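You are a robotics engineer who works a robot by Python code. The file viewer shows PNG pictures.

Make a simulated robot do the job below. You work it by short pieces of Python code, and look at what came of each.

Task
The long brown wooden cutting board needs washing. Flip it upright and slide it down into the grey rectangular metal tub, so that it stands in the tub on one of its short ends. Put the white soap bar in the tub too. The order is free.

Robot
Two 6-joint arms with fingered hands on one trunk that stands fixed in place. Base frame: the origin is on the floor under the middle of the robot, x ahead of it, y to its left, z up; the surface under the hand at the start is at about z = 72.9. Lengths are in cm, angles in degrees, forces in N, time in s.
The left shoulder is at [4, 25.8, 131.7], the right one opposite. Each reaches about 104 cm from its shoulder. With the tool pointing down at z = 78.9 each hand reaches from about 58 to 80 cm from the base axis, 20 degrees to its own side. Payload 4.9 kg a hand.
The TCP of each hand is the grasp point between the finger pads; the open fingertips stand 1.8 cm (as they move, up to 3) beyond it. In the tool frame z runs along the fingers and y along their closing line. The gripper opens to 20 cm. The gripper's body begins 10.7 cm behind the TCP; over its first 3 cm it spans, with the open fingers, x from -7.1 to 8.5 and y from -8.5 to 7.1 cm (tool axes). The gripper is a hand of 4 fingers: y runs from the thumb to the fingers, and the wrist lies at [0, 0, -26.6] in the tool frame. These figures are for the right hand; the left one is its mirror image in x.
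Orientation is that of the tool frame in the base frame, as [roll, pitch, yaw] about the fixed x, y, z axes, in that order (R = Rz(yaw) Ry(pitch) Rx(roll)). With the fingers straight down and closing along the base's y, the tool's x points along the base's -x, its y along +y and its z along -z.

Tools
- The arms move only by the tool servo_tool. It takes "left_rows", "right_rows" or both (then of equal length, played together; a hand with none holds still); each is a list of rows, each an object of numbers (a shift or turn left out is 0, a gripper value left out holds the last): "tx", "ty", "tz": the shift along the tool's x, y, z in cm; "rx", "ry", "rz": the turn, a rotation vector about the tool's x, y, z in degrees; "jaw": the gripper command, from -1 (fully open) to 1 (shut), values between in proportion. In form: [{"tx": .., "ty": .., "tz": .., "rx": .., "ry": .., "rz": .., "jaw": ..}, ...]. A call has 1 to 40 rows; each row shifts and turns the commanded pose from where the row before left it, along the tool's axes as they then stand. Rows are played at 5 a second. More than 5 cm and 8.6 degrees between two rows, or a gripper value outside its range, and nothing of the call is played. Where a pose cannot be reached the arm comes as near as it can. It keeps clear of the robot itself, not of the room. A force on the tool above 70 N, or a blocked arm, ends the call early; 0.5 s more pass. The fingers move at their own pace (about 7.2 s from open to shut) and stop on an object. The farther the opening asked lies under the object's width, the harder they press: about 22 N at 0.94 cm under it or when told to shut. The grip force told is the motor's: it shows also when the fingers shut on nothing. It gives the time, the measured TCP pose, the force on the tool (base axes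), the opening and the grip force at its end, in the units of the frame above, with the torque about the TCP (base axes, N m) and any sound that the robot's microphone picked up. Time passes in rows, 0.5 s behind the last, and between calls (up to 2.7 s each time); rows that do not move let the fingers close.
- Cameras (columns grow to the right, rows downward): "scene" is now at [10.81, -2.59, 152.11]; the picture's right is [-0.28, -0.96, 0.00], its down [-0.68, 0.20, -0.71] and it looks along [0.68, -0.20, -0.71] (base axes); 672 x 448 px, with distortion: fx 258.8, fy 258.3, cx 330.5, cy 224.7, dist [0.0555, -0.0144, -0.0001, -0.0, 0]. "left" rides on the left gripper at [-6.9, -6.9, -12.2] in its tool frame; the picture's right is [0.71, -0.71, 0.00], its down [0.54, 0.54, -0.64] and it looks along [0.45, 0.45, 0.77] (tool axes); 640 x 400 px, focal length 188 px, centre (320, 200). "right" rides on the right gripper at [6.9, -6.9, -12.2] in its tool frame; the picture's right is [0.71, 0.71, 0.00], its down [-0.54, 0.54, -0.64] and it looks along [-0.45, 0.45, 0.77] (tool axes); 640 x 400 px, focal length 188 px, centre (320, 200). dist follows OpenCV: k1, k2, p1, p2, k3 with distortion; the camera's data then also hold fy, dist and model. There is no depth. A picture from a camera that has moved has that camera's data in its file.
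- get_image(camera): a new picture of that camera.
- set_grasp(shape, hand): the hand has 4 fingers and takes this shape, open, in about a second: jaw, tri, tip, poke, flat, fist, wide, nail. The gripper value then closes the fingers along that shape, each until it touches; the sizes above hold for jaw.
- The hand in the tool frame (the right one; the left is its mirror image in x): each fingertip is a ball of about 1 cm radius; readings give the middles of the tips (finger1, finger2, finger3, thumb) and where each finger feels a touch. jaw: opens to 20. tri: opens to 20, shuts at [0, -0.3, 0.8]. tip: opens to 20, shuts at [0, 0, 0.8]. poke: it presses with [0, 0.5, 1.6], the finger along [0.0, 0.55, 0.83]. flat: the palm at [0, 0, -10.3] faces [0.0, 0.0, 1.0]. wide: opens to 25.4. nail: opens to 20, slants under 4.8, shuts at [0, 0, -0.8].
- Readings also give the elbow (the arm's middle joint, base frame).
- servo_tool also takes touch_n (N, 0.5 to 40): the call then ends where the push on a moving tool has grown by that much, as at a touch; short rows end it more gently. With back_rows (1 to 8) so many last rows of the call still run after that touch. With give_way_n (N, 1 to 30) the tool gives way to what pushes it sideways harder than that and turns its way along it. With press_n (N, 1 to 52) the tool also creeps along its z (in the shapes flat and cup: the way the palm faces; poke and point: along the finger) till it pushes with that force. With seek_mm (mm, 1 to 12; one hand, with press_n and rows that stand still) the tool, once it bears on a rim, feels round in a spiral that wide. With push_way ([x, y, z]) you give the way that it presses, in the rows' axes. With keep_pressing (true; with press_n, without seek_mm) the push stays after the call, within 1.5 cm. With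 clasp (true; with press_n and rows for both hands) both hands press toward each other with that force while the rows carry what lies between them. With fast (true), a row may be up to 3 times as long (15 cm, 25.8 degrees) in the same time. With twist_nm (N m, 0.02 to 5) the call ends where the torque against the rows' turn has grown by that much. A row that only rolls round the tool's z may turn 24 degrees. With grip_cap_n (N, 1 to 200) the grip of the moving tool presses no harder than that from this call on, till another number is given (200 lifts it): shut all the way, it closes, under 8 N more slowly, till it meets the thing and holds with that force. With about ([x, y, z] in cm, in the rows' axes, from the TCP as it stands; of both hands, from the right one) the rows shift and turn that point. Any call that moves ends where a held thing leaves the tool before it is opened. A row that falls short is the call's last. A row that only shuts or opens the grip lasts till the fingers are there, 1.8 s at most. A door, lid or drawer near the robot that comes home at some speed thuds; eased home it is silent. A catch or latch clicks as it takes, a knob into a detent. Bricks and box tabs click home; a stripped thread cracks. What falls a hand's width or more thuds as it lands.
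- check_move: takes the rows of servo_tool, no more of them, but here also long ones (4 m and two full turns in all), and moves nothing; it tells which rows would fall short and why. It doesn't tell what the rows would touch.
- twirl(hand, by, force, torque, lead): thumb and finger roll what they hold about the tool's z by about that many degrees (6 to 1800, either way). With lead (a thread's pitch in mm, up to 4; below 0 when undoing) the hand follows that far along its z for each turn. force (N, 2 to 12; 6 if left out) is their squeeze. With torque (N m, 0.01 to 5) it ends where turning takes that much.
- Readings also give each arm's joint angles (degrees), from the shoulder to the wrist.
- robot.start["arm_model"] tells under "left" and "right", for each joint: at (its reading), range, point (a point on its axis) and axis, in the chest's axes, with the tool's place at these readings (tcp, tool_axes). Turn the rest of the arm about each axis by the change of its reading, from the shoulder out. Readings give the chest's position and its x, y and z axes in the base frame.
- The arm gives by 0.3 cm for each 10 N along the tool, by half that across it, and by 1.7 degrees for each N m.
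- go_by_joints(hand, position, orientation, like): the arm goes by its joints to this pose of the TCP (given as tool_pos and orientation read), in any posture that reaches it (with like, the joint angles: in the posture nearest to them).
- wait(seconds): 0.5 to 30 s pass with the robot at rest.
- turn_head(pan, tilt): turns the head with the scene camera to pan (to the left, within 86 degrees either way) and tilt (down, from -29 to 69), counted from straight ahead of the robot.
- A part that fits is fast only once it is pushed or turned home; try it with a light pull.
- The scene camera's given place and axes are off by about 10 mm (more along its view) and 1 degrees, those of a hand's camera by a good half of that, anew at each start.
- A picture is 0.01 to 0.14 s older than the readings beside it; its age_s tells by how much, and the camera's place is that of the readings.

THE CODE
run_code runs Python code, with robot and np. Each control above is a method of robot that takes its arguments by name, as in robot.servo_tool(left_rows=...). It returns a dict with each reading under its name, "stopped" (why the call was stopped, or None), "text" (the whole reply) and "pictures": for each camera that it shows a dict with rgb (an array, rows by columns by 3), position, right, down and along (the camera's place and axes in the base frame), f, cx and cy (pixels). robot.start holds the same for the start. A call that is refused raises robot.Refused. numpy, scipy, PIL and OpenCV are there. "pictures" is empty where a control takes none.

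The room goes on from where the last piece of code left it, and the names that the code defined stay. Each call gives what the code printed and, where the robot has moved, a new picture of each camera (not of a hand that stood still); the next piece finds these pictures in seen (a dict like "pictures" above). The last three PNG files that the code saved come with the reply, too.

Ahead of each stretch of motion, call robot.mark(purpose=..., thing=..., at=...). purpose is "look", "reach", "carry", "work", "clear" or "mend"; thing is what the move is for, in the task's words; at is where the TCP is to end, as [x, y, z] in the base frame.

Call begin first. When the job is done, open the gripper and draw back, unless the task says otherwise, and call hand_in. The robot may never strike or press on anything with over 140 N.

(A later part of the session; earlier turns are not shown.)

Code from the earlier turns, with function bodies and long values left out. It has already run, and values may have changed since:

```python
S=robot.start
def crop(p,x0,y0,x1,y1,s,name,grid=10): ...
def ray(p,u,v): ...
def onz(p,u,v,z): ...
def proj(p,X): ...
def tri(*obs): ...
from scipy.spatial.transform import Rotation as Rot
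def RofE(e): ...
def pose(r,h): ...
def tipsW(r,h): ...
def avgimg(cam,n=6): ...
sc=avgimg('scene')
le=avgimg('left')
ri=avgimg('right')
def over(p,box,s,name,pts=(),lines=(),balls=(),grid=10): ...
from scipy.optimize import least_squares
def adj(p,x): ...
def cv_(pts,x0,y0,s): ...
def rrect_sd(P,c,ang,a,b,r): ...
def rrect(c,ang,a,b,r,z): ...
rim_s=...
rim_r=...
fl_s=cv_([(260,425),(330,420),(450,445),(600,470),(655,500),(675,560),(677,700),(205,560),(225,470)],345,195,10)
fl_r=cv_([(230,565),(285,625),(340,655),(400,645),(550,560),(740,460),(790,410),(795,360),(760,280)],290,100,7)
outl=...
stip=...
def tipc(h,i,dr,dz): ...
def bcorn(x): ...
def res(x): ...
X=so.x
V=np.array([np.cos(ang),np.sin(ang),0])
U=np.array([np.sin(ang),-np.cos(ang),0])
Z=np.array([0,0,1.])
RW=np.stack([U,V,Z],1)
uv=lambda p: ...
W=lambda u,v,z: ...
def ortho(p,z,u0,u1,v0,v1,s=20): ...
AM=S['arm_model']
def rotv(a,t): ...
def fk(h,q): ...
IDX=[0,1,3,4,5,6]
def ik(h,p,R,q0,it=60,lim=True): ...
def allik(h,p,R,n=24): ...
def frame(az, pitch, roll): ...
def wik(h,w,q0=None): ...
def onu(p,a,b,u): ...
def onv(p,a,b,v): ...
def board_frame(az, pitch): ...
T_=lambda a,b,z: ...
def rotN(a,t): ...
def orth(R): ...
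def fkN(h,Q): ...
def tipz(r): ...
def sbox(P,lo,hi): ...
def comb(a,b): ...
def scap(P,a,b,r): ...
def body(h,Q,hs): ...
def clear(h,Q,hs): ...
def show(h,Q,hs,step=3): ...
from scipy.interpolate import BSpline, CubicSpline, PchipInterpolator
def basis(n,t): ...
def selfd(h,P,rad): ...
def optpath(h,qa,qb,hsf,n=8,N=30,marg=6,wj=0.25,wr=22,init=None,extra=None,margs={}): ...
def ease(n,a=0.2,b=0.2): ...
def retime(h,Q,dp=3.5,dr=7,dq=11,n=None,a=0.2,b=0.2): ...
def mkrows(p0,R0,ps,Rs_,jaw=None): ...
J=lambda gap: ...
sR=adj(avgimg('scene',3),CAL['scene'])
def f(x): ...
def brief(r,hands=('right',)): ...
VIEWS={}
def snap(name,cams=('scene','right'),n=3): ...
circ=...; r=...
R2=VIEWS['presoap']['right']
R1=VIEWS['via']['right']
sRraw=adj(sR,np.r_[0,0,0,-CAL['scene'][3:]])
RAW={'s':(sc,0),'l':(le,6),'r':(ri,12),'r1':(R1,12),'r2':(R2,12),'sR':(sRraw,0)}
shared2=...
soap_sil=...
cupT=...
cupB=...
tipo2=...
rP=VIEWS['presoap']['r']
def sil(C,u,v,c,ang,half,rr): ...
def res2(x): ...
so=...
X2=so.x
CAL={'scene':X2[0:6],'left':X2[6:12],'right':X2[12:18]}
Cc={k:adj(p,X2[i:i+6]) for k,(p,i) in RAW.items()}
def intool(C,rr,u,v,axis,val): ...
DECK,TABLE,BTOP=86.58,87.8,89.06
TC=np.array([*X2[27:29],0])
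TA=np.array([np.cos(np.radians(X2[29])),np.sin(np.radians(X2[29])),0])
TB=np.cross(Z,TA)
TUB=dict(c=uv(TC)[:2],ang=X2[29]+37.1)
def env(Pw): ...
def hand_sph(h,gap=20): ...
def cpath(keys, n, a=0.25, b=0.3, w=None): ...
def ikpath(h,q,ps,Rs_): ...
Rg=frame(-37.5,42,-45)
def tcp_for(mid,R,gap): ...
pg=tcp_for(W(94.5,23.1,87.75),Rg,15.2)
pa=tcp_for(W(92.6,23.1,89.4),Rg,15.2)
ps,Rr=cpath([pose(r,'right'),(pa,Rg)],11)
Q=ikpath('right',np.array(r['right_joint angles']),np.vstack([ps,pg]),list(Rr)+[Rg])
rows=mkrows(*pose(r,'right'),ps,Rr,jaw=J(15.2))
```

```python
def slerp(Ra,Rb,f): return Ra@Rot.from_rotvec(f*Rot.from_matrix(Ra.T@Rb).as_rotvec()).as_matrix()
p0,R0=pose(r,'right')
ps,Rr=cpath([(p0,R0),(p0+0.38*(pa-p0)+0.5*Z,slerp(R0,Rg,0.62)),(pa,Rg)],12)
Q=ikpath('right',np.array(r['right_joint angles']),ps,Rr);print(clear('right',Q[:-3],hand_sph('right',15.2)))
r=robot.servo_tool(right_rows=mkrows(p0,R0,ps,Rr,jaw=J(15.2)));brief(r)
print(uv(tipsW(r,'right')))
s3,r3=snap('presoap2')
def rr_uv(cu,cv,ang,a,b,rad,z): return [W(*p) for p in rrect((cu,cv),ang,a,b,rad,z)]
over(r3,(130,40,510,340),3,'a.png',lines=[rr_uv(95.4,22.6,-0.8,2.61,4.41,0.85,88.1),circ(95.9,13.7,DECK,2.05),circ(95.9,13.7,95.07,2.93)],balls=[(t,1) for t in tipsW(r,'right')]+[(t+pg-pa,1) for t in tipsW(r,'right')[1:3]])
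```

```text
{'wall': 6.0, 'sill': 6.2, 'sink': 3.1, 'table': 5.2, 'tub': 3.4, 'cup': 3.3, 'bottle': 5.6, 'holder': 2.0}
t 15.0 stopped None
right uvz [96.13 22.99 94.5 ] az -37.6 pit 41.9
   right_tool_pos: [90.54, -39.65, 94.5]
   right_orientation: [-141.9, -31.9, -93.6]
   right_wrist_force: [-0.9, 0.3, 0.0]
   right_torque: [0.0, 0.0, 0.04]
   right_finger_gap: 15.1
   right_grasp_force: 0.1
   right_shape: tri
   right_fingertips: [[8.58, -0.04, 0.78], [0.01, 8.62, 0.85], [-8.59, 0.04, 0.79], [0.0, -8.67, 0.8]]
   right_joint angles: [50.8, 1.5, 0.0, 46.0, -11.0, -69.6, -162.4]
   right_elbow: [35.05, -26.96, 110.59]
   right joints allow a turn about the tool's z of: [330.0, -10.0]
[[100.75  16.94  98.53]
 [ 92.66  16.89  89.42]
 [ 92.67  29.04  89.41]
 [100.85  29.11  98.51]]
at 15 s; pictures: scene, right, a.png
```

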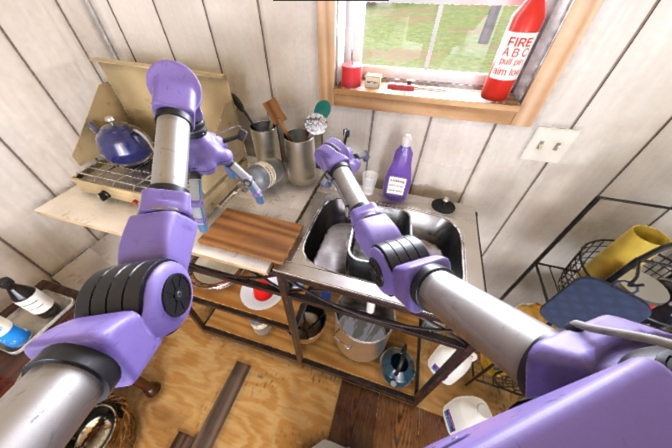

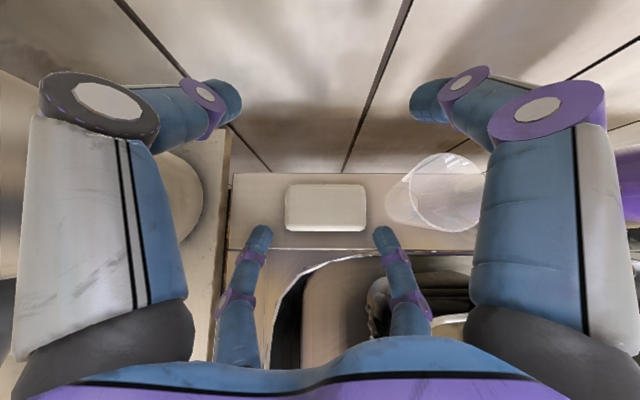

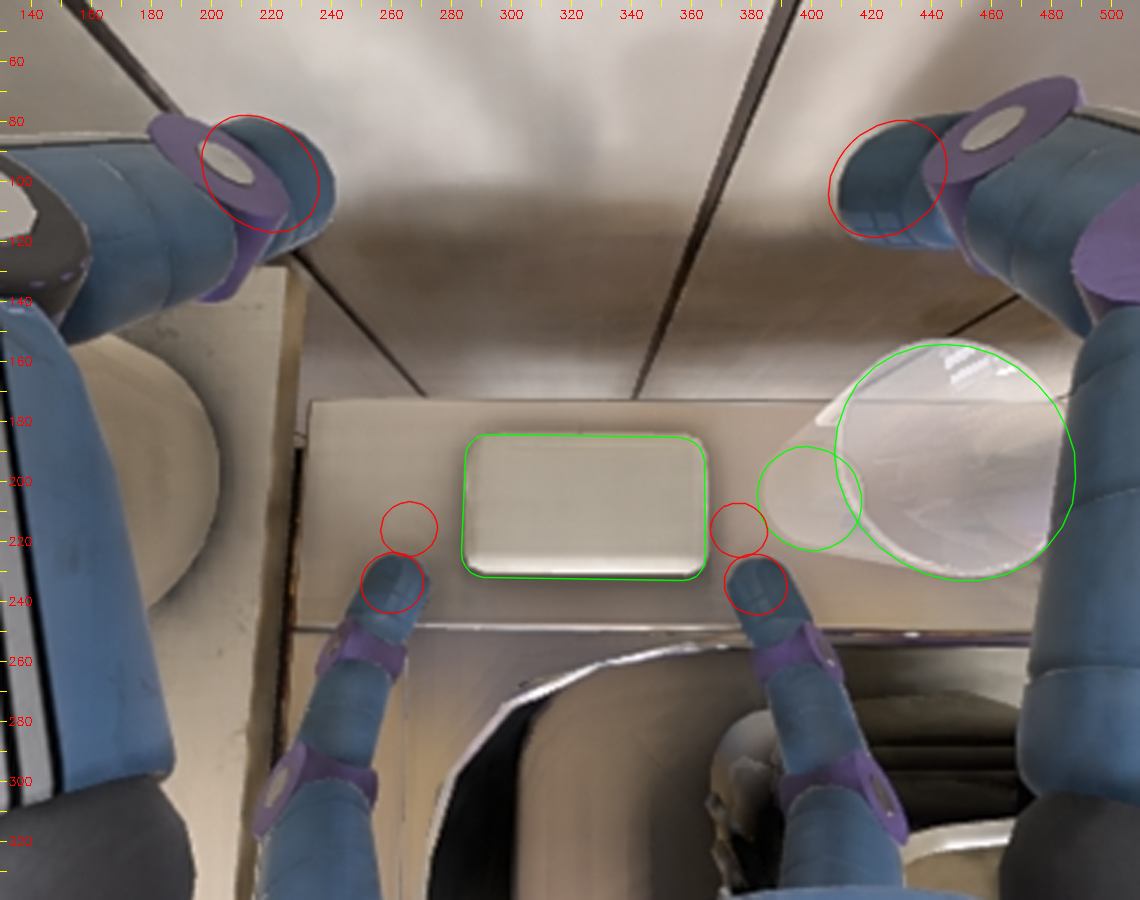

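```python
pg=tcp_for(W(94.65,23.15,87.62),Rg,15.2)
p0,R0=pose(r,'right')
ps,Rr=cpath([(p0,R0),(pg,Rg)],6,a=0.1,b=0.5)
r=robot.servo_tool(right_rows=mkrows(p0,R0,ps,Rr),touch_n=3);brief(r)
print(uv(tipsW(r,'right')))
s4,r4=snap('atsoap')
over(r4,(230,150,450,280),5,'a.png',lines=[rr_uv(95.5,22.6,0,2.5,4.4,0.85,88.1),circ(95.9,13.7,DECK,2.05)],balls=[(t,1) for t in tipsW(r,'right')])
```

```text
t 16.8 stopped None
right uvz [98.16 23.12 92.77] az -37.4 pit 42.2
   right_tool_pos: [92.24, -40.77, 92.77]
   right_orientation: [-141.9, -31.4, -93.8]
   right_wrist_force: [-0.7, -0.2, 1.9]
   right_torque: [0.04, 0.1, -0.02]
   right_finger_gap: 15.09
   right_grasp_force: 0.1
   right_shape: tri
   right_fingertips: [[8.58, -0.04, 0.78], [-0.1, 8.46, 0.75], [-8.59, 0.04, 0.79], [0.0, -8.67, 0.8]]
   right_touch: [-, [-0.46, 8.9, 1.91], [-8.89, 0.66, 1.95], -]
   right_joint angles: [56.4, 2.4, 0.0, 33.6, -14.6, -61.9, -161.3]
   right_elbow: [36.82, -27.39, 113.77]
   right joints allow a turn about the tool's z of: [330.0, -10.0]
[[102.78  17.03  96.74]
 [ 94.6   17.26  87.76]
 [ 94.7   29.22  87.74]
 [102.93  29.19  96.8 ]]
at 17 s; pictures: scene, right, a.png
```

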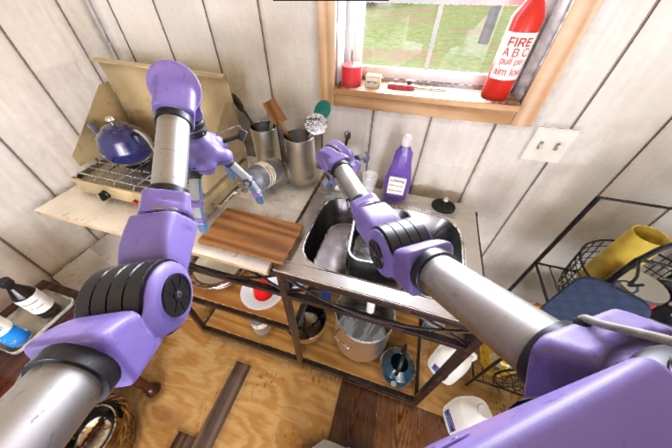

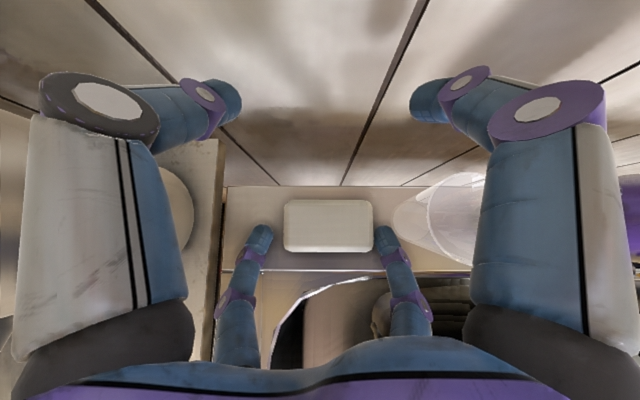

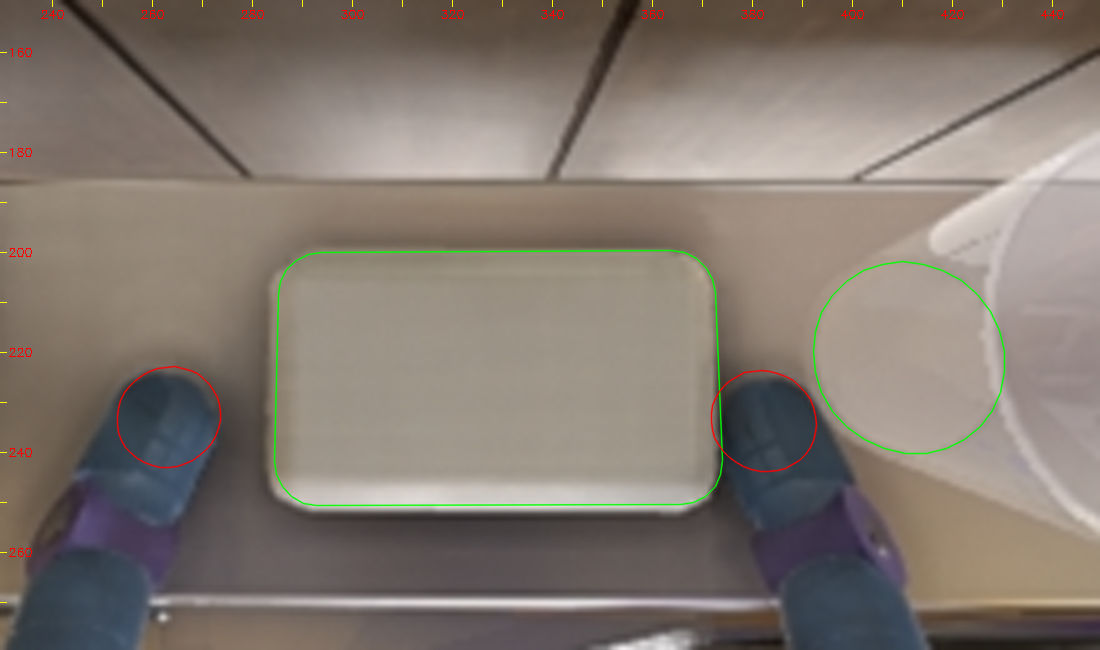

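```python
p0,R0=pose(r,'right')
ps=[p0+f*(-0.2*Z+0.15*U) for f in (0,0.2,0.6,1,1,1)]
r=robot.servo_tool(right_rows=mkrows(p0,R0,ps,[R0]*6,jaw=J(12.0)),grip_cap_n=12);brief(r)
print(uv(tipsW(r,'right')))
s4,r4=snap('gripsoap')
over(r4,(230,150,450,280),5,'a.png',lines=[rr_uv(95.5,22.6,0,2.5,4.4,0.85,88.1),circ(95.9,13.7,DECK,2.05)],balls=[(t,1) for t in tipsW(r,'right')])
```

```text
t 19.7 stopped None
right uvz [98.31 23.17 92.3 ] az -37.3 pit 42.1
   right_tool_pos: [92.39, -40.82, 92.3]
   right_orientation: [-141.8, -31.4, -93.8]
   right_wrist_force: [-0.3, 0.8, -0.4]
   right_mean force: [0.27, 0.08, -0.76]
   right_torque: [-0.01, 0.02, 0.03]
   right_finger_gap: 12.1
   right_grasp_force: 0.0
   right_shape: tri
   right_fingertips: [[6.97, -0.07, 0.8], [0.08, 7.38, 0.78], [-7.17, -0.15, 0.85], [0.0, -6.94, 0.81]]
   right_touch: [-, [-0.43, 6.8, 0.77], [-6.68, 0.35, 0.73], -]
   right_joint angles: [56.7, 2.4, 0.0, 32.7, -15.1, -61.2, -161.1]
   right_elbow: [37.09, -27.44, 113.9]
   right joints allow a turn about the tool's z of: [330.0, -10.0]
[[102.2   18.25  95.43]
 [ 95.39  17.94  87.92]
 [ 95.65  28.39  88.07]
 [102.24  28.03  95.42]]
at 20 s; pictures: scene, right, a.png
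```

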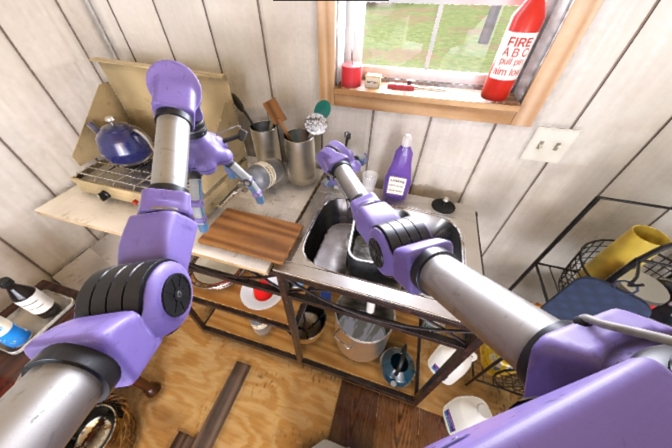

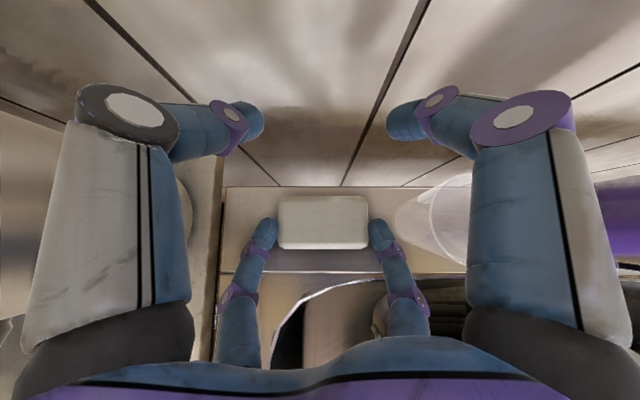

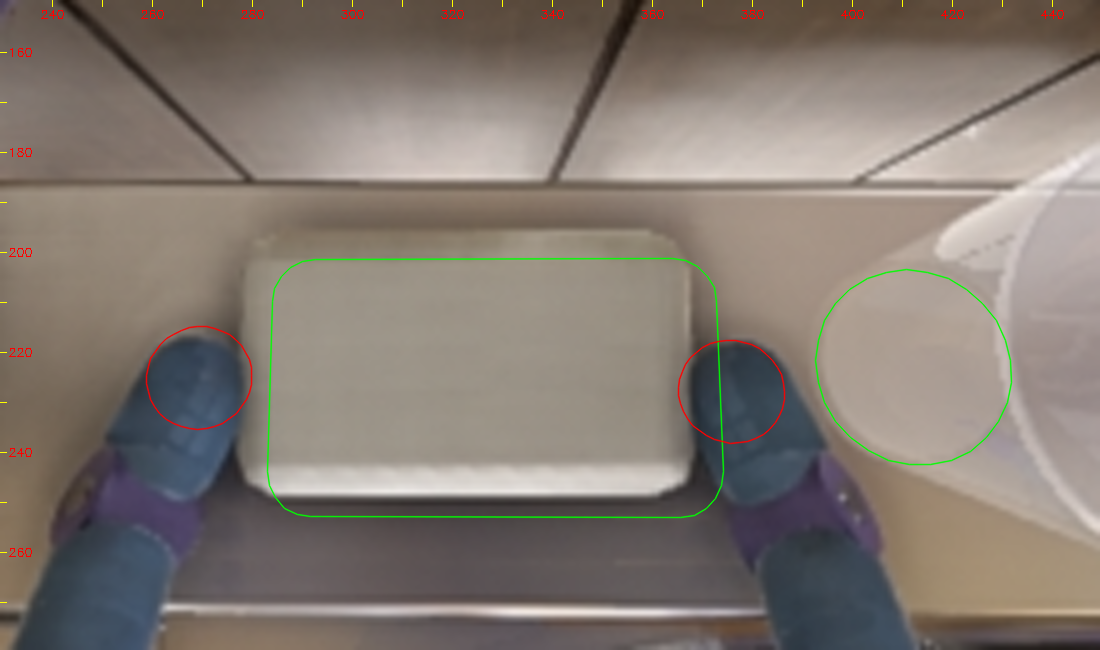

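```python
p0,R0=pose(r,'right');qn=np.array(r['right_joint angles'])
midT=np.mean(np.array(r['right_fingertips'])[1:3],0)
soap_s=np.array([[*(R0.T@(W(95.95+du,23.15+dv,87.95)-p0)),1.15] for du in (-1.6,1.6) for dv in (-3.5,0,3.5)])
hsS=np.vstack([hand_sph('right',12.4),soap_s])
def at(mid,az,pit):
    R=frame(az,pit,-45);return mid-R@midT,R
keys=[(p0,R0),at(W(92.5,23.2,91),-37.3,42),at(W(83,21,96),-35,50),at(T_(-1,7.5,96),-32,66),at(T_(-3.6,0.6,90.5),-31.1,76),at(T_(-4.0,0.4,84),-31.1,79),at(T_(-4.0,0.4,78.5),-31.1,80)]
ps,Rr=cpath(keys,28,a=0.15,b=0.35)
Q=ikpath('right',qn,ps,Rr);show('right',Q,hsS,1);print(clear('right',Q[2:],hsS))
pe,Re=at(T_(-4.0,0.4,75.2),-31.1,80);qe=ikpath('right',Q[-1],[pe],[Re]);print(qe,clear('right',qe,hand_sph('right',15)))
rows=mkrows(p0,R0,ps,Rr)
print(robot.check_move(right_rows=rows)['text'])
```

```text
0 [  55.    2.    0.   35.  -14.  -63. -162.] [97.9 23.2 92.8] az -37 pit 42 sink 0.7
1 [  53.    2.    0.   41.  -12.  -66. -162.] [97.  23.3 93.8] az -37 pit 42 cup 1.5
2 [  50.    1.    0.   48.  -10.  -71. -163.] [95.6 23.3 95.1] az -37 pit 42 cup 2.0
3 [  47.    0.    0.   55.   -8.  -76. -163.] [93.8 23.1 96.3] az -37 pit 42 holder 2.0
4 [  45.   -0.    0.   62.   -4.  -82. -164.] [91.9 22.9 97.7] az -37 pit 44 holder 1.9
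5 [  43.   -1.    0.   67.    0.  -89. -164.] [89.8 22.6 98.8] az -36 pit 46 holder 2.4
6 [  42.   -1.    0.   72.    4.  -95. -164.] [87.9 22.  99.6] az -36 pit 48 holder 3.6
7 [  40.   -0.    0.   77.    9. -100. -163.] [86.2 21.1 99.9] az -35 pit 50 holder 5.2
8 [  38.    0.    0.   81.   13. -105. -162.] [84.6 19.9 99.9] az -34 pit 52 tub 5.3
9 [  36.    1.    0.   85.   18. -110. -161.] [82.9 18.5 99.8] az -34 pit 54 tub 5.1
10 [  35.    2.    0.   89.   23. -116. -159.] [81.1 17.2 99.7] az -34 pit 57 tub 5.2
11 [  33.    3.    0.   92.   28. -122. -156.] [79.3 15.8 99.5] az -33 pit 59 tub 5.0
12 [  31.    4.    0.   95.   34. -127. -153.] [77.6 14.5 99.3] az -33 pit 62 tub 4.9
13 [  30.    5.    0.   98.   40. -133. -149.] [76.1 13.4 99. ] az -32 pit 64 tub 4.8
14 [  29.    6.    0.   99.   46. -138. -146.] [74.9 12.4 98.7] az -32 pit 66 tub 4.6
15 [  28.    9.    0.  100.   53. -142. -142.] [74.1 10.8 98. ] az -32 pit 69 tub 3.9
16 [  26.   13.    0.  101.   60. -144. -139.] [73.7  8.8 96.7] az -31 pit 71 tub 3.0
17 [  25.   16.    0.  100.   65. -144. -138.] [73.7  6.9 95. ] az -31 pit 74 tub 2.9
18 [  23.   18.    0.   99.   66. -142. -139.] [73.6  5.7 93.2] az -31 pit 75 tub 2.6
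19 [  22.   18.    0.   98.   65. -139. -141.] [73.5  5.4 91.4] az -31 pit 77 tub 2.0
20 [  22.   18.    0.   96.   63. -136. -143.] [73.4  5.3 89.3] az -31 pit 78 tub 1.3
21 [  21.   18.    0.   94.   60. -132. -146.] [73.3  5.3 87.1] az -31 pit 79 tub 1.3
22 [  20.   17.    0.   92.   58. -129. -149.] [73.3  5.3 85.3] az -31 pit 79 tub 0.9
23 [  20.   17.    0.   91.   56. -126. -151.] [73.3  5.3 83.7] az -31 pit 79 tub 0.9
24 [  19.   17.    0.   89.   54. -124. -152.] [73.3  5.3 82.3] az -31 pit 80 tub 0.9
25 [  19.   16.    0.   88.   53. -122. -154.] [73.3  5.3 81.3] az -31 pit 80 tub 0.9
26 [  19.   16.    0.   87.   52. -120. -155.] [73.3  5.3 80.6] az -31 pit 80 tub 0.9
27 [  19.   16.    0.   87.   51. -120. -155.] [73.3  5.3 80.2] az -31 pit 80 tub 0.9
{'wall': 4.6, 'sill': 4.4, 'sink': 2.2, 'table': 5.5, 'tub': 0.9, 'cup': 2.0, 'bottle': 6.5, 'holder': 1.9}
[[  17.77   15.17    0.     83.3    46.99 -113.13 -159.12]] {'sink': 0.1, 'tub': 0.6}
every row is in reach
right fingertips at the last pose, as now bent (base frame): [[63.4, -46.7, 80.3], [54.8, -41.9, 78.5], [60.3, -33.1, 78.5], [68.4, -38.4, 80.3]]
at 20 s; pictures: scene
```

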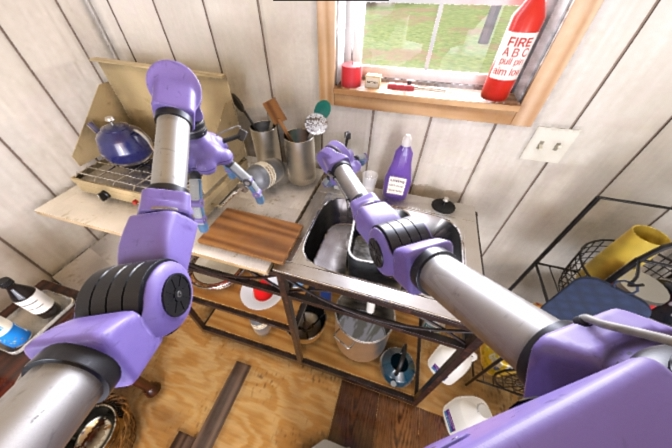

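```python
robot.mark(purpose='carry',thing='white soap bar',at=[float(x) for x in pe])
keys=[(p0,R0),at(W(92.5,23.0,90.8),-37.3,42),at(W(83,20,95.5),-35,50),at(T_(-1,6,95.5),-32,67),at(T_(-3.6,0.3,91),-31.1,77)]
ps,Rr=cpath(keys,21,a=0.2,b=0.3)
Q=ikpath('right',qn,ps,Rr);print(clear('right',Q[2:],hsS))
r=robot.servo_tool(right_rows=mkrows(p0,R0,ps,Rr));brief(r)
s5,r5=snap('overtub')
rimI=rrect(X2[27:29],X2[29],X2[30],X2[31],X2[32],X2[33]);flo=rrect(X2[27:29],X2[29],X2[30]-X2[34],X2[31]-X2[34],X2[32]-X2[34],X2[35])
over(r5,(100,20,540,360),3,'a.png',lines=[rimI,flo])
over(s5,(290,120,450,300),6,'b.png',lines=[rimI])
```

```text
{'wall': 4.7, 'sill': 4.5, 'sink': 2.8, 'table': 5.6, 'tub': 2.6, 'cup': 1.9, 'bottle': 5.6, 'holder': 2.4}
t 24.5 stopped None
right uvz [73.77  5.35 92.96] az -31.7 pit 77.0
   right_tool_pos: [62.07, -40.23, 92.96]
   right_orientation: [-170.8, -9.2, -77.1]
   right_wrist_force: [-0.1, -0.3, -0.7]
   right_torque: [0.0, -0.03, 0.0]
   right_finger_gap: 12.07
   right_grasp_force: 0.2
   right_shape: tri
   right_fingertips: [[6.97, -0.07, 0.8], [0.06, 7.31, 0.84], [-7.03, -0.14, 0.81], [0.0, -6.94, 0.81]]
   right_touch: [-, [-0.27, 6.66, 0.8], [-6.68, 0.32, 0.8], -]
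   right_joint angles: [23.9, 18.9, 0.0, 98.0, 68.9, -143.2, -137.8]
   right_elbow: [21.35, -37.75, 100.93]
   right joints allow a turn about the tool's z of: [310.0, -30.0]
at 25 s; pictures: scene, right, a.png, b.png
```

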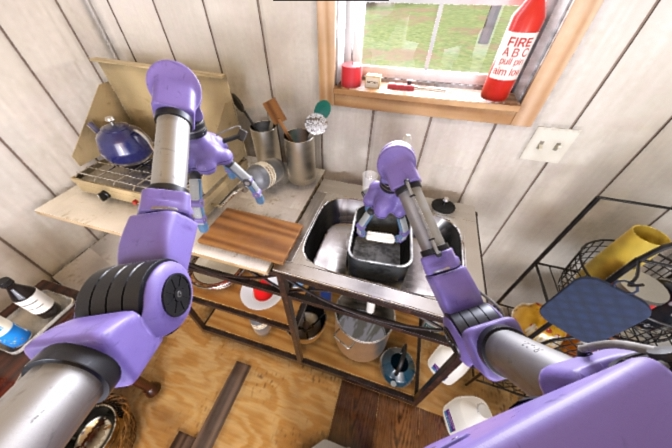

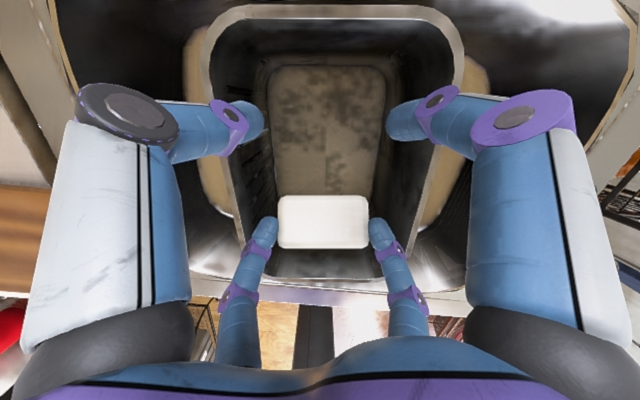

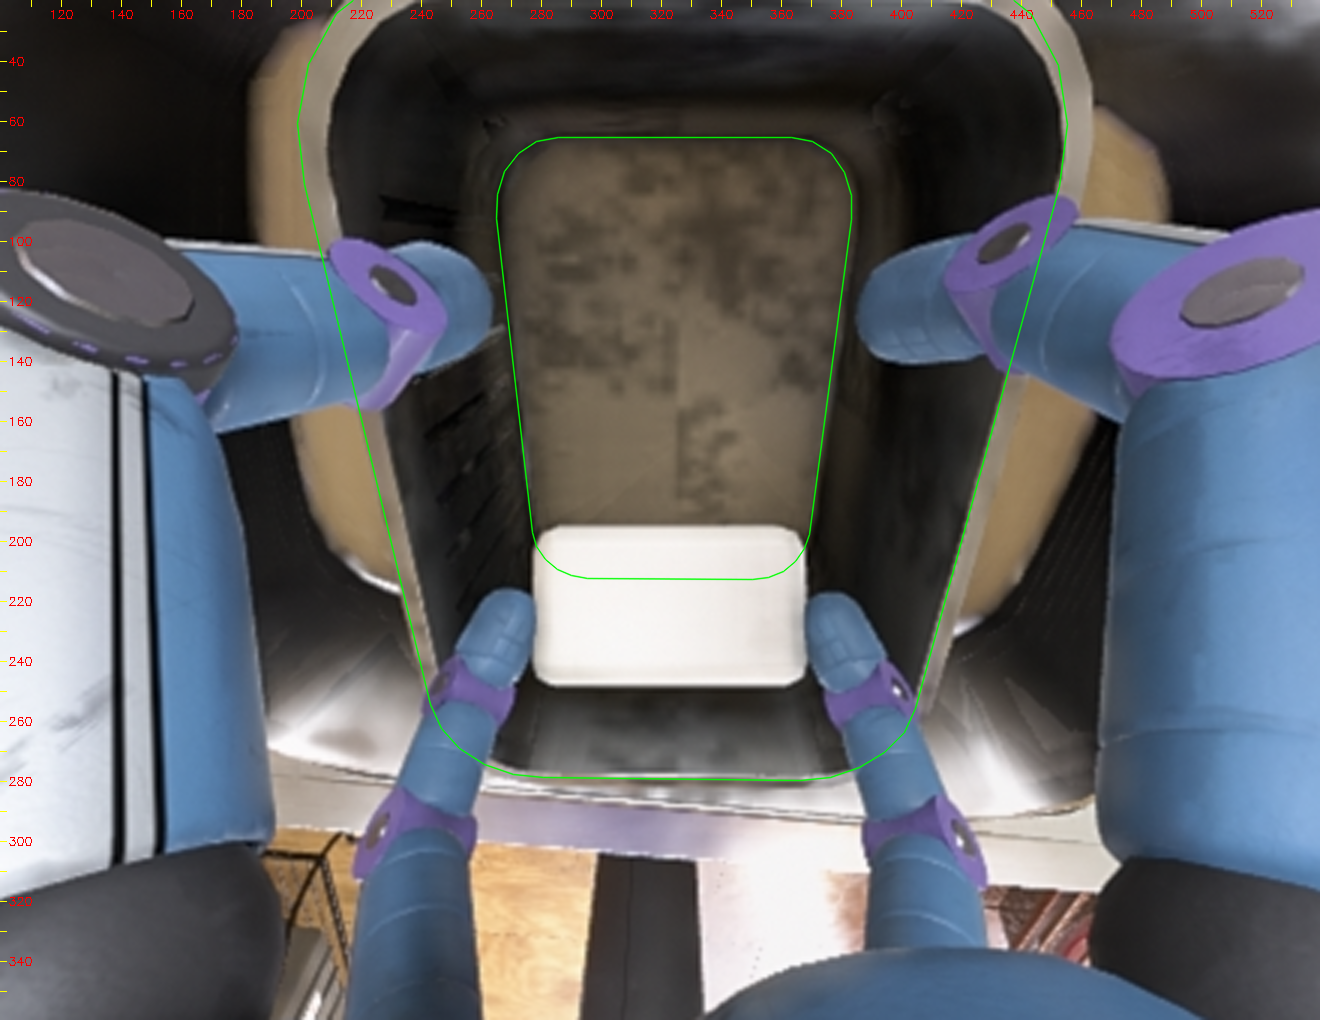

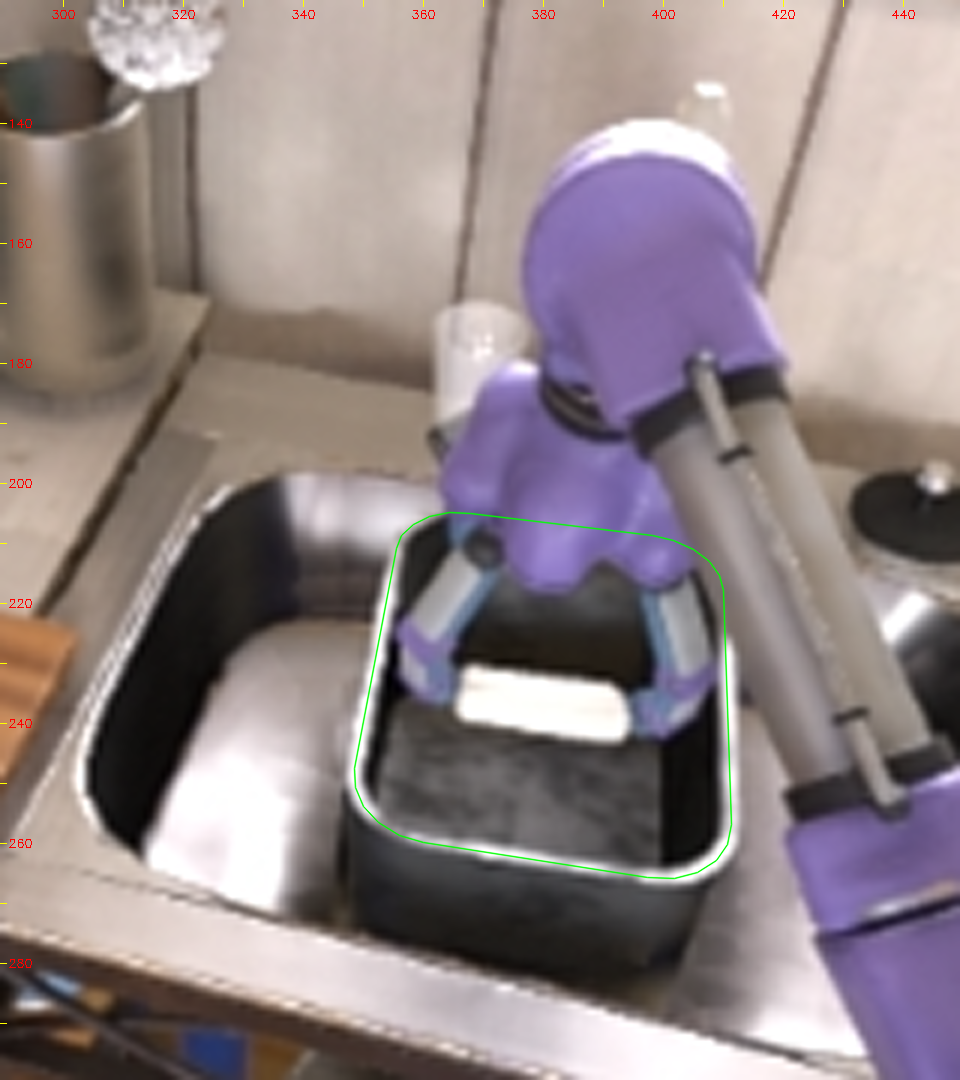

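```python
TC=TC-0.35*TB;TUB['c']=uv(TC)[:2]
p0,R0=pose(r,'right')
k1=at(T_(-3.9,0.3,86),-31.3,79);k2=at(T_(-4,0.3,78.0),-31.3,80);k3=at(T_(-4,0.3,74.9),-31.3,80)
ps,Rr=cpath([(p0,R0),k1,k2],9,a=0.2,b=0.4)
r=robot.servo_tool(right_rows=mkrows(p0,R0,ps,Rr));brief(r)
if r['stopped'] is None and np.linalg.norm(r['right_wrist_force'])<3:
    ps,Rr=cpath([pose(r,'right'),k3],8,a=0,b=0.3)
    r=robot.servo_tool(right_rows=mkrows(*pose(r,'right'),ps,Rr),touch_n=4);brief(r)
print(uv(tipsW(r,'right')))
```

```text
t 26.9 stopped None
right uvz [73.29  4.59 79.51] az -31.2 pit 79.8
   right_tool_pos: [61.22, -40.55, 79.51]
   right_orientation: [-172.7, -7.2, -76.8]
   right_wrist_force: [-0.5, -0.2, -0.3]
   right_torque: [-0.03, -0.03, -0.03]
   right_finger_gap: 12.06
   right_grasp_force: 0.0
   right_shape: tri
   right_fingertips: [[6.97, -0.07, 0.8], [0.01, 7.12, 0.86], [-7.03, -0.14, 0.81], [0.0, -6.94, 0.81]]
   right_touch: [-, [-0.35, 6.63, 0.73], [-6.7, 0.34, 0.83], -]
   right_joint angles: [17.7, 16.6, 0.0, 86.7, 50.9, -117.9, -155.9]
   right_elbow: [17.79, -36.36, 98.62]
   right joints allow a turn about the tool's z of: [320.0, -10.0]
t 28.6 stopped stopped in row 6 (right hand): the force on the tool changed by as much as was asked; the commanded pose now lies on the row's line, as far along as the tool got
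right uvz [73.44  4.69 78.21] az -31.9 pit 80.0
   right_tool_pos: [61.4, -40.56, 78.21]
   right_orientation: [-173.0, -7.1, -76.7]
   right_wrist_force: [0.0, -0.2, 1.0]
   right_torque: [0.01, 0.03, 0.01]
   right_finger_gap: 12.05
   right_grasp_force: 0.1
   right_shape: tri
   right_fingertips: [[6.97, -0.07, 0.8], [0.01, 7.12, 0.86], [-7.03, -0.14, 0.81], [0.0, -6.94, 0.81]]
   right_touch: [-, [-0.27, 6.72, 0.75], [-6.67, 0.29, 0.78], -]
   right_joint angles: [17.6, 16.0, 0.0, 85.1, 49.1, -115.7, -157.4]
   right_elbow: [17.65, -36.09, 98.7]
   right joints allow a turn about the tool's z of: [330.0, -10.0]
   stopped in row 6 (right hand): the force on the tool changed by as much as was asked; the commanded pose now lies on the row's line, as far along as the tool got
[[78.95  0.34 78.29]
 [69.17 -0.82 76.5 ]
 [68.29  9.25 76.56]
 [77.89 10.07 78.25]]
at 29 s; pictures: scene, right
```

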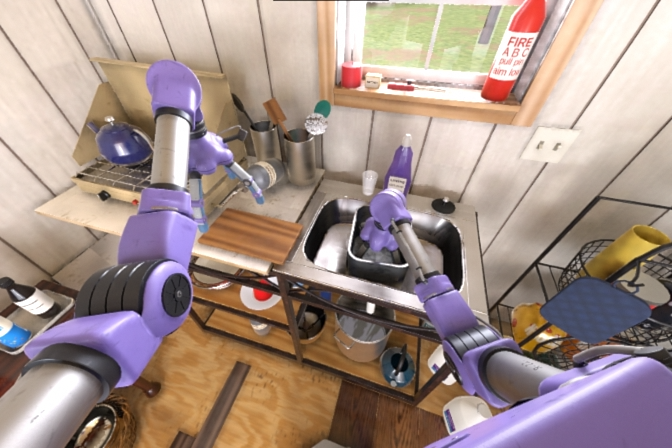

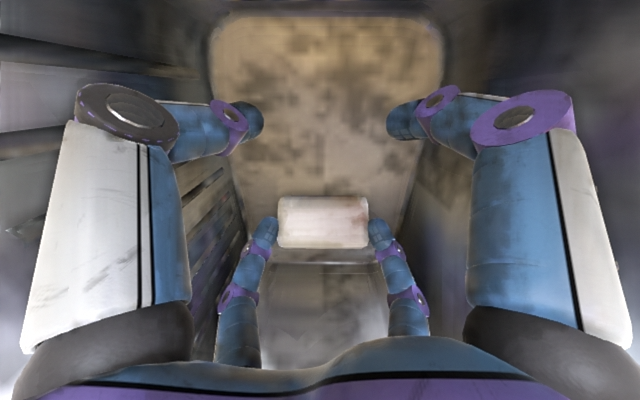

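```python
p0,R0=pose(r,'right');qn=np.array(r['right_joint angles'])
Rb=frame(52.9,90,90);print(uv(Rb.T))
pb=W(60.3,33.4,88.38+0.8)
keys=[(p0,R0),(p0+8*Z,R0),(p0+15.5*Z+0.2*V,R0),(W(69,15,98.5),slerp(R0,Rb,0.4)),(W(62,30,98.5),slerp(R0,Rb,0.92)),(pb+6.5*Z,Rb)]
ps,Rr=cpath(keys,20,a=0.2,b=0.3)
ps=np.vstack([[p0]*5,ps]);Rr=np.concatenate([[R0]*5,Rr])
hsR=hand_sph('right',14.4)
Q=ikpath('right',qn,ps,Rr);show('right',Q,hsR,2)
# left hand: out of the way
qL=np.array(r['left_joint angles']);hsL=hand_sph('left',20)
qL2=np.array([36,2,0,84,50,-140,147.])
tL=ease(15,0.3,0.35);QL=qL+np.r_[[0]*3,tL,[1]*7][:,None]*(qL2-qL)
show('left',QL,hsL,2)
PA,ra,*_=body('right',Q,hsR);PB,rb,pl_,Rl_,_=body('left',QL,hsL)
print('between arms',(np.linalg.norm(PA[:,:,None]-PB[:,None],axis=-1)-ra[:,None]-rb).min((1,2)).round(0))
# rest of the plan
def pin(P,az,pit):
    R=frame(az,pit,90);return P-0.8*R[:,2],R
k2=[(pb,Rb),pin(W(60.3,33.4,102),52.9,72),pin(W(60.3,33.4,114),52.9,56),pin(W(64,24,119),54,55),pin(T_(0,-4,119),58.9,57),pin(T_(0,-9,104),58.9,60),pin(T_(0,-11.3,100.8),58.9,62)]
p2,R2_=cpath(k2,30);Q2=ikpath('right',Q[-1],p2,R2_);show('right',Q2,hsR,2)
```

```text
[[ 0. -1. -0.]
 [-1. -0. -0.]
 [-0.  0. -1.]]
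IK err 62.95174532425892
0 [  18.   16.    0.   85.   49. -116. -157.] [73.4  4.7 78.2] az -32 pit 80 tub 0.9
2 [  18.   16.    0.   85.   49. -116. -157.] [73.4  4.7 78.2] az -32 pit 80 tub 0.9
4 [  18.   16.    0.   85.   49. -116. -157.] [73.4  4.7 78.2] az -32 pit 80 tub 0.9
6 [  19.   17.    0.   88.   53. -121. -154.] [73.4  4.7 81.1] az -32 pit 80 tub 0.9
8 [  21.   19.    0.   93.   63. -134. -145.] [73.4  4.7 87.3] az -32 pit 80 tub 1.1
10 [  26.   20.    0.   97.   77. -150. -132.] [73.4  4.9 93.8] az -32 pit 80 tub 2.8
12 [  31.   14.    0.   96.   89. -164. -108.] [71.  10.5 96.9] az 3 pit 82 tub 6.3
14 [  32.    2.    0.   97.   76. -164.  172.] [68.2 17.3 98.5] az -4 pit 79 tub 5.7
16 [  35.   -6.    0.   92.   68. -164.  172.] [66.1 22.  98.5] az -4 pit 81 tub 7.2
18 [  38.  -11.    0.   86.   63. -164.  172.] [64.  26.3 98.5] az -4 pit 84 tub 8.7
20 [  42.  -15.    0.   79.   61. -164.  172.] [62.1 29.9 98.4] az -5 pit 87 table 8.8
22 [  44.  -16.    0.   73.   58. -161.  172.] [61.1 32.  97.2] az -60 pit 90 table 7.5
24 [  44.  -17.    0.   70.   51. -153.  172.] [60.3 33.4 95.6] az -68 pit 90 table 6.0
0 [  64.  -18.    0.   51.   59. -156.  147.] [ 55.3  48.8 107. ] az 150 pit 90 gas 4.9
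2 [  64.  -18.    0.   51.   59. -156.  147.] [ 55.3  48.8 107. ] az 150 pit 90 gas 4.9
4 [  62.  -17.    0.   53.   58. -155.  147.] [ 54.5  50.2 105.9] az -38 pit 89 gas 4.4
6 [  58.  -14.    0.   58.   57. -153.  147.] [ 52.5  53.2 103.6] az -25 pit 88 stove 4.8
8 [  53.  -10.    0.   64.   55. -150.  147.] [ 49.8  56.4 101.2] az -11 pit 86 stove 3.3
10 [  49.   -7.    0.   69.   54. -147.  147.] [46.7 59.4 98.9] az 2 pit 84 stove 1.1
12 [  44.   -4.    0.   75.   52. -145.  147.] [43.4 62.2 96.9] az 13 pit 82 stove 2.8
14 [  39.   -0.    0.   80.   51. -142.  147.] [40.1 64.4 95.4] az 22 pit 80 table 5.3
16 [  37.    2.    0.   83.   50. -140.  147.] [37.9 65.7 94.7] az 26 pit 78 table 5.0
18 [  36.    2.    0.   84.   50. -140.  147.] [37.5 65.9 94.5] az 27 pit 78 table 5.0
20 [  36.    2.    0.   84.   50. -140.  147.] [37.5 65.9 94.5] az 27 pit 78 table 5.0
22 [  36.    2.    0.   84.   50. -140.  147.] [37.5 65.9 94.5] az 27 pit 78 table 5.0
24 [  36.    2.    0.   84.   50. -140.  147.] [37.5 65.9 94.5] az 27 pit 78 table 5.0
between arms [29. 29. 29. 29. 30. 32. 34. 35. 36. 37. 39. 40. 37. 35. 33. 32. 30. 28.
 26. 24. 22. 21. 19. 18. 18.]
IK err 77.16277579000418
0 [  40.  -17.    0.   68.   40. -139.  172.] [60.3 33.4 89.7] az 49 pit 89 table 0.1
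2 [  40.  -16.    0.   73.   46. -143.  172.] [60.3 33.3 92.5] az 52 pit 86 table 3.1
4 [  39.  -15.    0.   81.   57. -150.  172.] [60.3 33.3 97.2] az 52 pit 79 sink 7.7
6 [  40.  -13.    0.   88.   71. -157.  172.] [ 60.3  33.2 102.9] az 53 pit 72 sink 12.4
8 [  41.   -9.    0.   95.   85. -159.  172.] [ 60.3  33.1 109.4] az 52 pit 62 gas 16.1
10 [  44.   -6.    0.   98.   94. -160.  172.] [ 60.4  33.  114.8] az 53 pit 56 sink 16.1
12 [  44.    0.    0.  106.  108. -164.  172.] [ 60.2  29.3 120. ] az 50 pit 50 sink 14.9
14 [  45.   17.    0.  105.  126. -164.  172.] [ 64.4  21.2 120. ] az 53 pit 53 sink 14.8
16 [  44.   32.    0.  102.  131. -153.  172.] [ 68.2  13.2 119.6] az 56 pit 55 rack 15.8
18 [  41.   46.    0.   99.  135. -143.  172.] [ 71.1   5.9 119.6] az 58 pit 56 rack 9.3
20 [  38.   55.    0.   96.  138. -137.  172.] [ 72.9   0.6 119.6] az 59 pit 57 rack 7.4
22 [  31.   62.    0.   96.  135. -126.  172.] [ 73.3  -2.  116.5] az 59 pit 58 rack 6.4
24 [  18.   68.    0.   97.  129. -109.  172.] [ 73.4  -3.6 109.2] az 59 pit 59 rack 6.3
26 [  10.   70.    0.   96.  126. -100.  172.] [ 73.6  -5.3 104.2] az 59 pit 60 rack 6.3
28 [  6.  73.   0.  96. 125. -96. 172.] [ 73.7  -6.9 102. ] az 59 pit 62 rack 5.5
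29 [  5.  73.   0.  96. 125. -96. 172.] [ 73.8  -7.3 101.5] az 59 pit 62 rack 5.3
at 29 s; pictures: none, as the robot has not moved
```

```python
def ik(h,p,R,q0,it=60,lim=True):
    q=np.array(q0,float);rg=np.array(AM[h]['range'])
    for k in range(it):
        P,Rr,pts,ax=fk(h,q)
        e=np.r_[p-P,30*Rot.from_matrix(R@Rr.T).as_rotvec()]
        if np.linalg.norm(e)<0.01: break
        ids=list(IDX)
        for _ in range(3):
            Jm=np.stack([np.r_[np.cross(ax[i],P-pts[i]),30*ax[i]] for i in ids],1)
            d=np.degrees(np.linalg.solve(Jm.T@Jm+0.5*np.eye(len(ids)),Jm.T@e))
            bad=[i for i,di in zip(ids,d) if lim and ((q[i]<=rg[i,0] and di<0) or (q[i]>=rg[i,1] and di>0))]
            if not bad: break
            ids2=[i for i in ids if i not in bad];d=np.array([di for i,di in zip(ids,d) if i not in bad]);ids=ids2
        m=np.abs(d).max()
        if m>10:d*=10/m
        q[ids]+=d
        if lim:q=np.clip(q,rg[:,0],rg[:,1])
    return q,np.linalg.norm(e)
Rb=frame(52.9,88,90)
pb=W(60.3,33.4,88.38)-0.8*Rb[:,2]
keys=[(p0,R0),(p0+8*Z,frame(-31.5,78,-45)),(p0+15.5*Z+0.3*V,frame(-31,72,-44)),(W(69.5,15,98.5),frame(-20,72,-18)),(W(62.5,29,97.5),frame(-5,81,26)),(pb+5.5*Z,Rb)]
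ps,Rr=cpath(keys,19,a=0.2,b=0.3)
ps=np.vstack([[p0]*5,ps]);Rr=np.concatenate([[R0]*5,Rr])
Q=ikpath('right',qn,ps,Rr);show('right',Q,hsR,1)
qL2=np.array([38,-4,0,97,52,-140,147.])
QL=qL+np.r_[[0]*3,tL,[1]*6][:,None]*(qL2-qL)
show('left',QL,hsL,2)
PA,ra,*_=body('right',Q,hsR);PB,rb,pl_,Rl_,ptsL=body('left',QL,hsL)
print('between arms',(np.linalg.norm(PA[:,:,None]-PB[:,None],axis=-1)-ra[:,None]-rb).min((1,2)).round(0),'left elbow',ptsL[-1,3])
k2=[(pb,Rb),pin(W(60.3,33.4,102),52.9,66),pin(W(60.3,33.4,114),52.9,50),pin(W(64,24,119),54,48),pin(T_(0,-4,119),58.9,57),pin(T_(0,-9,104),58.9,66),pin(T_(0,-11.3,100.8),58.9,68)]
p2,R2_=cpath(k2,30);Q2=ikpath('right',Q[-1],p2,R2_);show('right',Q2,hsR,2)
PA2,ra,*_=body('right',Q2,hand_sph('right',20));print((np.linalg.norm(PA2[:,:,None]-PB[-1][None,None],axis=-1)-ra[:,None]-rb).min((1,2)).round(0))
rowsR=mkrows(p0,R0,ps,Rr,jaw=[J(14.4)]*14+[-1]*10);rowsL=mkrows(*pose(r,'left'),pl_+(pose(r,'left')[0]-pl_[0]),Rl_@(Rl_[0].T@pose(r,'left')[1]))
print(robot.check_move(right_rows=rowsR,left_rows=rowsL)['text'])
print(robot.check_move(right_rows=mkrows(p0,R0,np.vstack([ps[6::2],p2[::2],p2[-1:]]),np.concatenate([Rr[6::2],R2_[::2],R2_[-1:]])))['text'])
```

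```text
0 [  18.   16.    0.   85.   49. -116. -157.] [73.4  4.7 78.2] az -32 pit 80 tub 0.9
1 [  18.   16.    0.   85.   49. -116. -157.] [73.4  4.7 78.2] az -32 pit 80 tub 0.9
2 [  18.   16.    0.   85.   49. -116. -157.] [73.4  4.7 78.2] az -32 pit 80 tub 0.9
3 [  18.   16.    0.   85.   49. -116. -157.] [73.4  4.7 78.2] az -32 pit 80 tub 0.9
4 [  18.   16.    0.   85.   49. -116. -157.] [73.4  4.7 78.2] az -32 pit 80 tub 0.9
5 [  18.   17.    0.   86.   51. -118. -156.] [73.4  4.7 79.3] az -32 pit 80 tub 0.9
6 [  18.   17.    0.   89.   53. -122. -153.] [73.4  4.7 81.5] az -32 pit 80 tub 0.9
7 [  19.   18.    0.   92.   57. -127. -150.] [73.4  4.7 84.6] az -32 pit 79 tub 0.9
8 [  20.   19.    0.   96.   60. -132. -145.] [73.4  4.7 88.3] az -32 pit 77 tub 1.0
9 [  20.   19.    0.  101.   62. -136. -142.] [73.4  4.8 92. ] az -32 pit 73 tub 1.8
10 [  21.   19.    0.  104.   64. -139. -139.] [73.4  5.2 94.4] az -30 pit 72 tub 2.4
11 [  23.   16.    0.  104.   65. -144. -133.] [72.6  7.3 96.2] az -27 pit 72 tub 3.4
12 [  26.   10.    0.  104.   63. -148. -126.] [71.4 10.5 97.6] az -24 pit 72 tub 5.8
13 [  28.    4.    0.  103.   60. -150. -121.] [70.  13.8 98.4] az -21 pit 72 tub 5.8
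14 [  29.   -0.    0.  102.   56. -150. -117.] [68.8 16.5 98.5] az -19 pit 72 tub 4.9
15 [  30.   -4.    0.  100.   52. -150. -112.] [67.6 19.  98.4] az -17 pit 73 tub 5.4
16 [  31.   -8.    0.   97.   50. -150. -106.] [66.4 21.5 98.3] az -15 pit 75 tub 7.1
17 [  33.  -11.    0.   94.   48. -151.  -99.] [65.1 23.9 98.1] az -13 pit 77 tub 6.9
18 [  34.  -13.    0.   91.   47. -151.  -92.] [63.9 26.3 97.9] az -9 pit 79 tub 7.5
19 [  36.  -15.    0.   87.   47. -151.  -87.] [62.7 28.6 97.6] az -6 pit 81 sink 7.9
20 [  38.  -16.    0.   83.   47. -151.  -82.] [61.8 30.4 96.9] az -1 pit 83 sink 7.7
21 [  40.  -17.    0.   78.   48. -151.  -78.] [61.  31.9 95.9] az 9 pit 86 table 6.5
22 [  42.  -17.    0.   74.   49. -150.  -76.] [60.5 32.9 95.1] az 30 pit 87 table 5.6
23 [  42.  -17.    0.   72.   50. -150.  -75.] [60.3 33.4 94.7] az 53 pit 88 table 5.2
0 [  64.  -18.    0.   51.   59. -156.  147.] [ 55.3  48.8 107. ] az 150 pit 90 gas 4.9
2 [  64.  -18.    0.   51.   59. -156.  147.] [ 55.3  48.8 107. ] az 150 pit 90 gas 4.9
4 [  62.  -17.    0.   54.   58. -155.  147.] [ 54.9  49.8 106.7] az -33 pit 88 gas 5.0
6 [  58.  -15.    0.   61.   57. -153.  147.] [ 53.8  52.1 106.2] az -28 pit 84 stove 5.3
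8 [  54.  -13.    0.   69.   56. -150.  147.] [ 52.2  54.5 105.8] az -22 pit 80 stove 3.7
10 [  50.  -10.    0.   76.   55. -147.  147.] [ 50.2  56.8 105.5] az -17 pit 76 stove 5.3
12 [  45.   -8.    0.   84.   54. -145.  147.] [ 47.9  58.7 105.6] az -12 pit 71 stove 8.2
14 [  41.   -6.    0.   91.   53. -142.  147.] [ 45.6  60.2 105.9] az -8 pit 67 stove 11.1
16 [  39.   -4.    0.   96.   52. -140.  147.] [ 44.   60.9 106.2] az -5 pit 64 stove 12.8
18 [  38.   -4.    0.   97.   52. -140.  147.] [ 43.6  61.  106.3] az -5 pit 64 stove 13.1
20 [  38.   -4.    0.   97.   52. -140.  147.] [ 43.6  61.  106.3] az -5 pit 64 stove 13.1
22 [  38.   -4.    0.   97.   52. -140.  147.] [ 43.6  61.  106.3] az -5 pit 64 stove 13.1
23 [  38.   -4.    0.   97.   52. -140.  147.] [ 43.6  61.  106.3] az -5 pit 64 stove 13.1
between arms [29. 29. 29. 29. 30. 31. 32. 34. 34. 35. 36. 34. 32. 29. 27. 25. 23. 21.
 18. 16. 14. 13. 13. 13.] left elbow [ 29.5   23.21 104.34]
0 [  39.  -16.    0.   70.   41. -138.  -84.] [60.3 33.4 89.7] az 53 pit 87 table 0.5
2 [  38.  -15.    0.   76.   47. -141.  -82.] [60.3 33.3 92.4] az 53 pit 82 table 3.0
4 [  37.  -14.    0.   84.   57. -145.  -78.] [60.3 33.2 96.8] az 53 pit 75 sink 6.6
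6 [  37.  -11.    0.   92.   70. -149.  -72.] [ 60.3  33.1 102.4] az 53 pit 67 sink 10.9
8 [  38.   -7.    0.   98.   81. -148.  -67.] [ 60.3  33.  108.9] az 53 pit 57 sink 15.0
10 [  41.   -4.    0.  102.   89. -147.  -63.] [ 60.3  32.9 114.6] az 53 pit 50 sink 14.5
12 [  43.    7.    0.  104.  105. -150.  -56.] [ 62.3  27.8 118.6] az 53 pit 48 sink 13.7
14 [  42.   22.    0.  105.  116. -143.  -59.] [ 65.1  20.8 119.6] az 54 pit 48 sink 14.2
16 [  40.   37.    0.  103.  124. -136.  -67.] [ 68.1  13.3 119.6] az 56 pit 50 rack 12.4
18 [  39.   49.    0.   99.  132. -134.  -74.] [ 71.1   6.  119.7] az 58 pit 53 rack 8.0
20 [  38.   55.    0.   96.  138. -136.  -78.] [ 72.9   0.6 119.7] az 59 pit 56 rack 7.3
22 [  33.   59.    0.   96.  136. -133.  -83.] [ 73.3  -1.9 116.6] az 59 pit 60 rack 6.4
24 [  23.   61.    0.   97.  128. -123.  -93.] [ 73.4  -3.4 109.3] az 59 pit 64 rack 4.8
26 [  17.   63.    0.   97.  122. -116.  -99.] [ 73.6  -5.1 104.3] az 59 pit 66 rack 4.4
28 [  13.   65.    0.   97.  121. -112. -103.] [ 73.7  -6.8 102. ] az 59 pit 68 rack 5.1
29 [  12.   66.    0.   96.  120. -111. -104.] [ 73.8  -7.2 101.5] az 59 pit 68 rack 5.3
[15. 14. 14. 13. 12. 11. 11. 12. 13. 15. 16. 17. 21. 25. 29. 32. 36. 40.
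 43. 46. 48. 49. 49. 49. 49. 49. 50. 51. 52. 52.]
right hand would fall short: row 20, 21, 22, 23, 24 (row 20: the arm would meet the robot's body; short by 1.3 cm and 2.0 degrees; no clear posture reaches the last pose from here; it does with the tool turned by [9.0, 12.0, 1.0] degrees about the base axes)
left fingertips at the last pose, as now bent (base frame): [[81.9, 22.9, 110.6], [71.7, 33.4, 105.1], [62.1, 21.8, 100.9], [72.3, 11.4, 106.3]]
right fingertips at the last pose, as now bent (base frame): [[64.0, -15.1, 93.6], [62.4, -5.4, 93.9], [72.5, -4.0, 94.1], [73.7, -13.7, 93.8]]
right hand would fall short: row 8, 9, 10, 11 (row 8: the arm would meet the robot's body; short by 3.0 cm and 6.0 degrees; another posture of the arm reaches the last pose)
right fingertips at the last pose, as now bent (base frame): [[51.4, -55.3, 98.2], [48.6, -46.3, 100.7], [58.2, -44.2, 103.4], [60.7, -53.4, 100.8]]
at 29 s; pictures: scene
```

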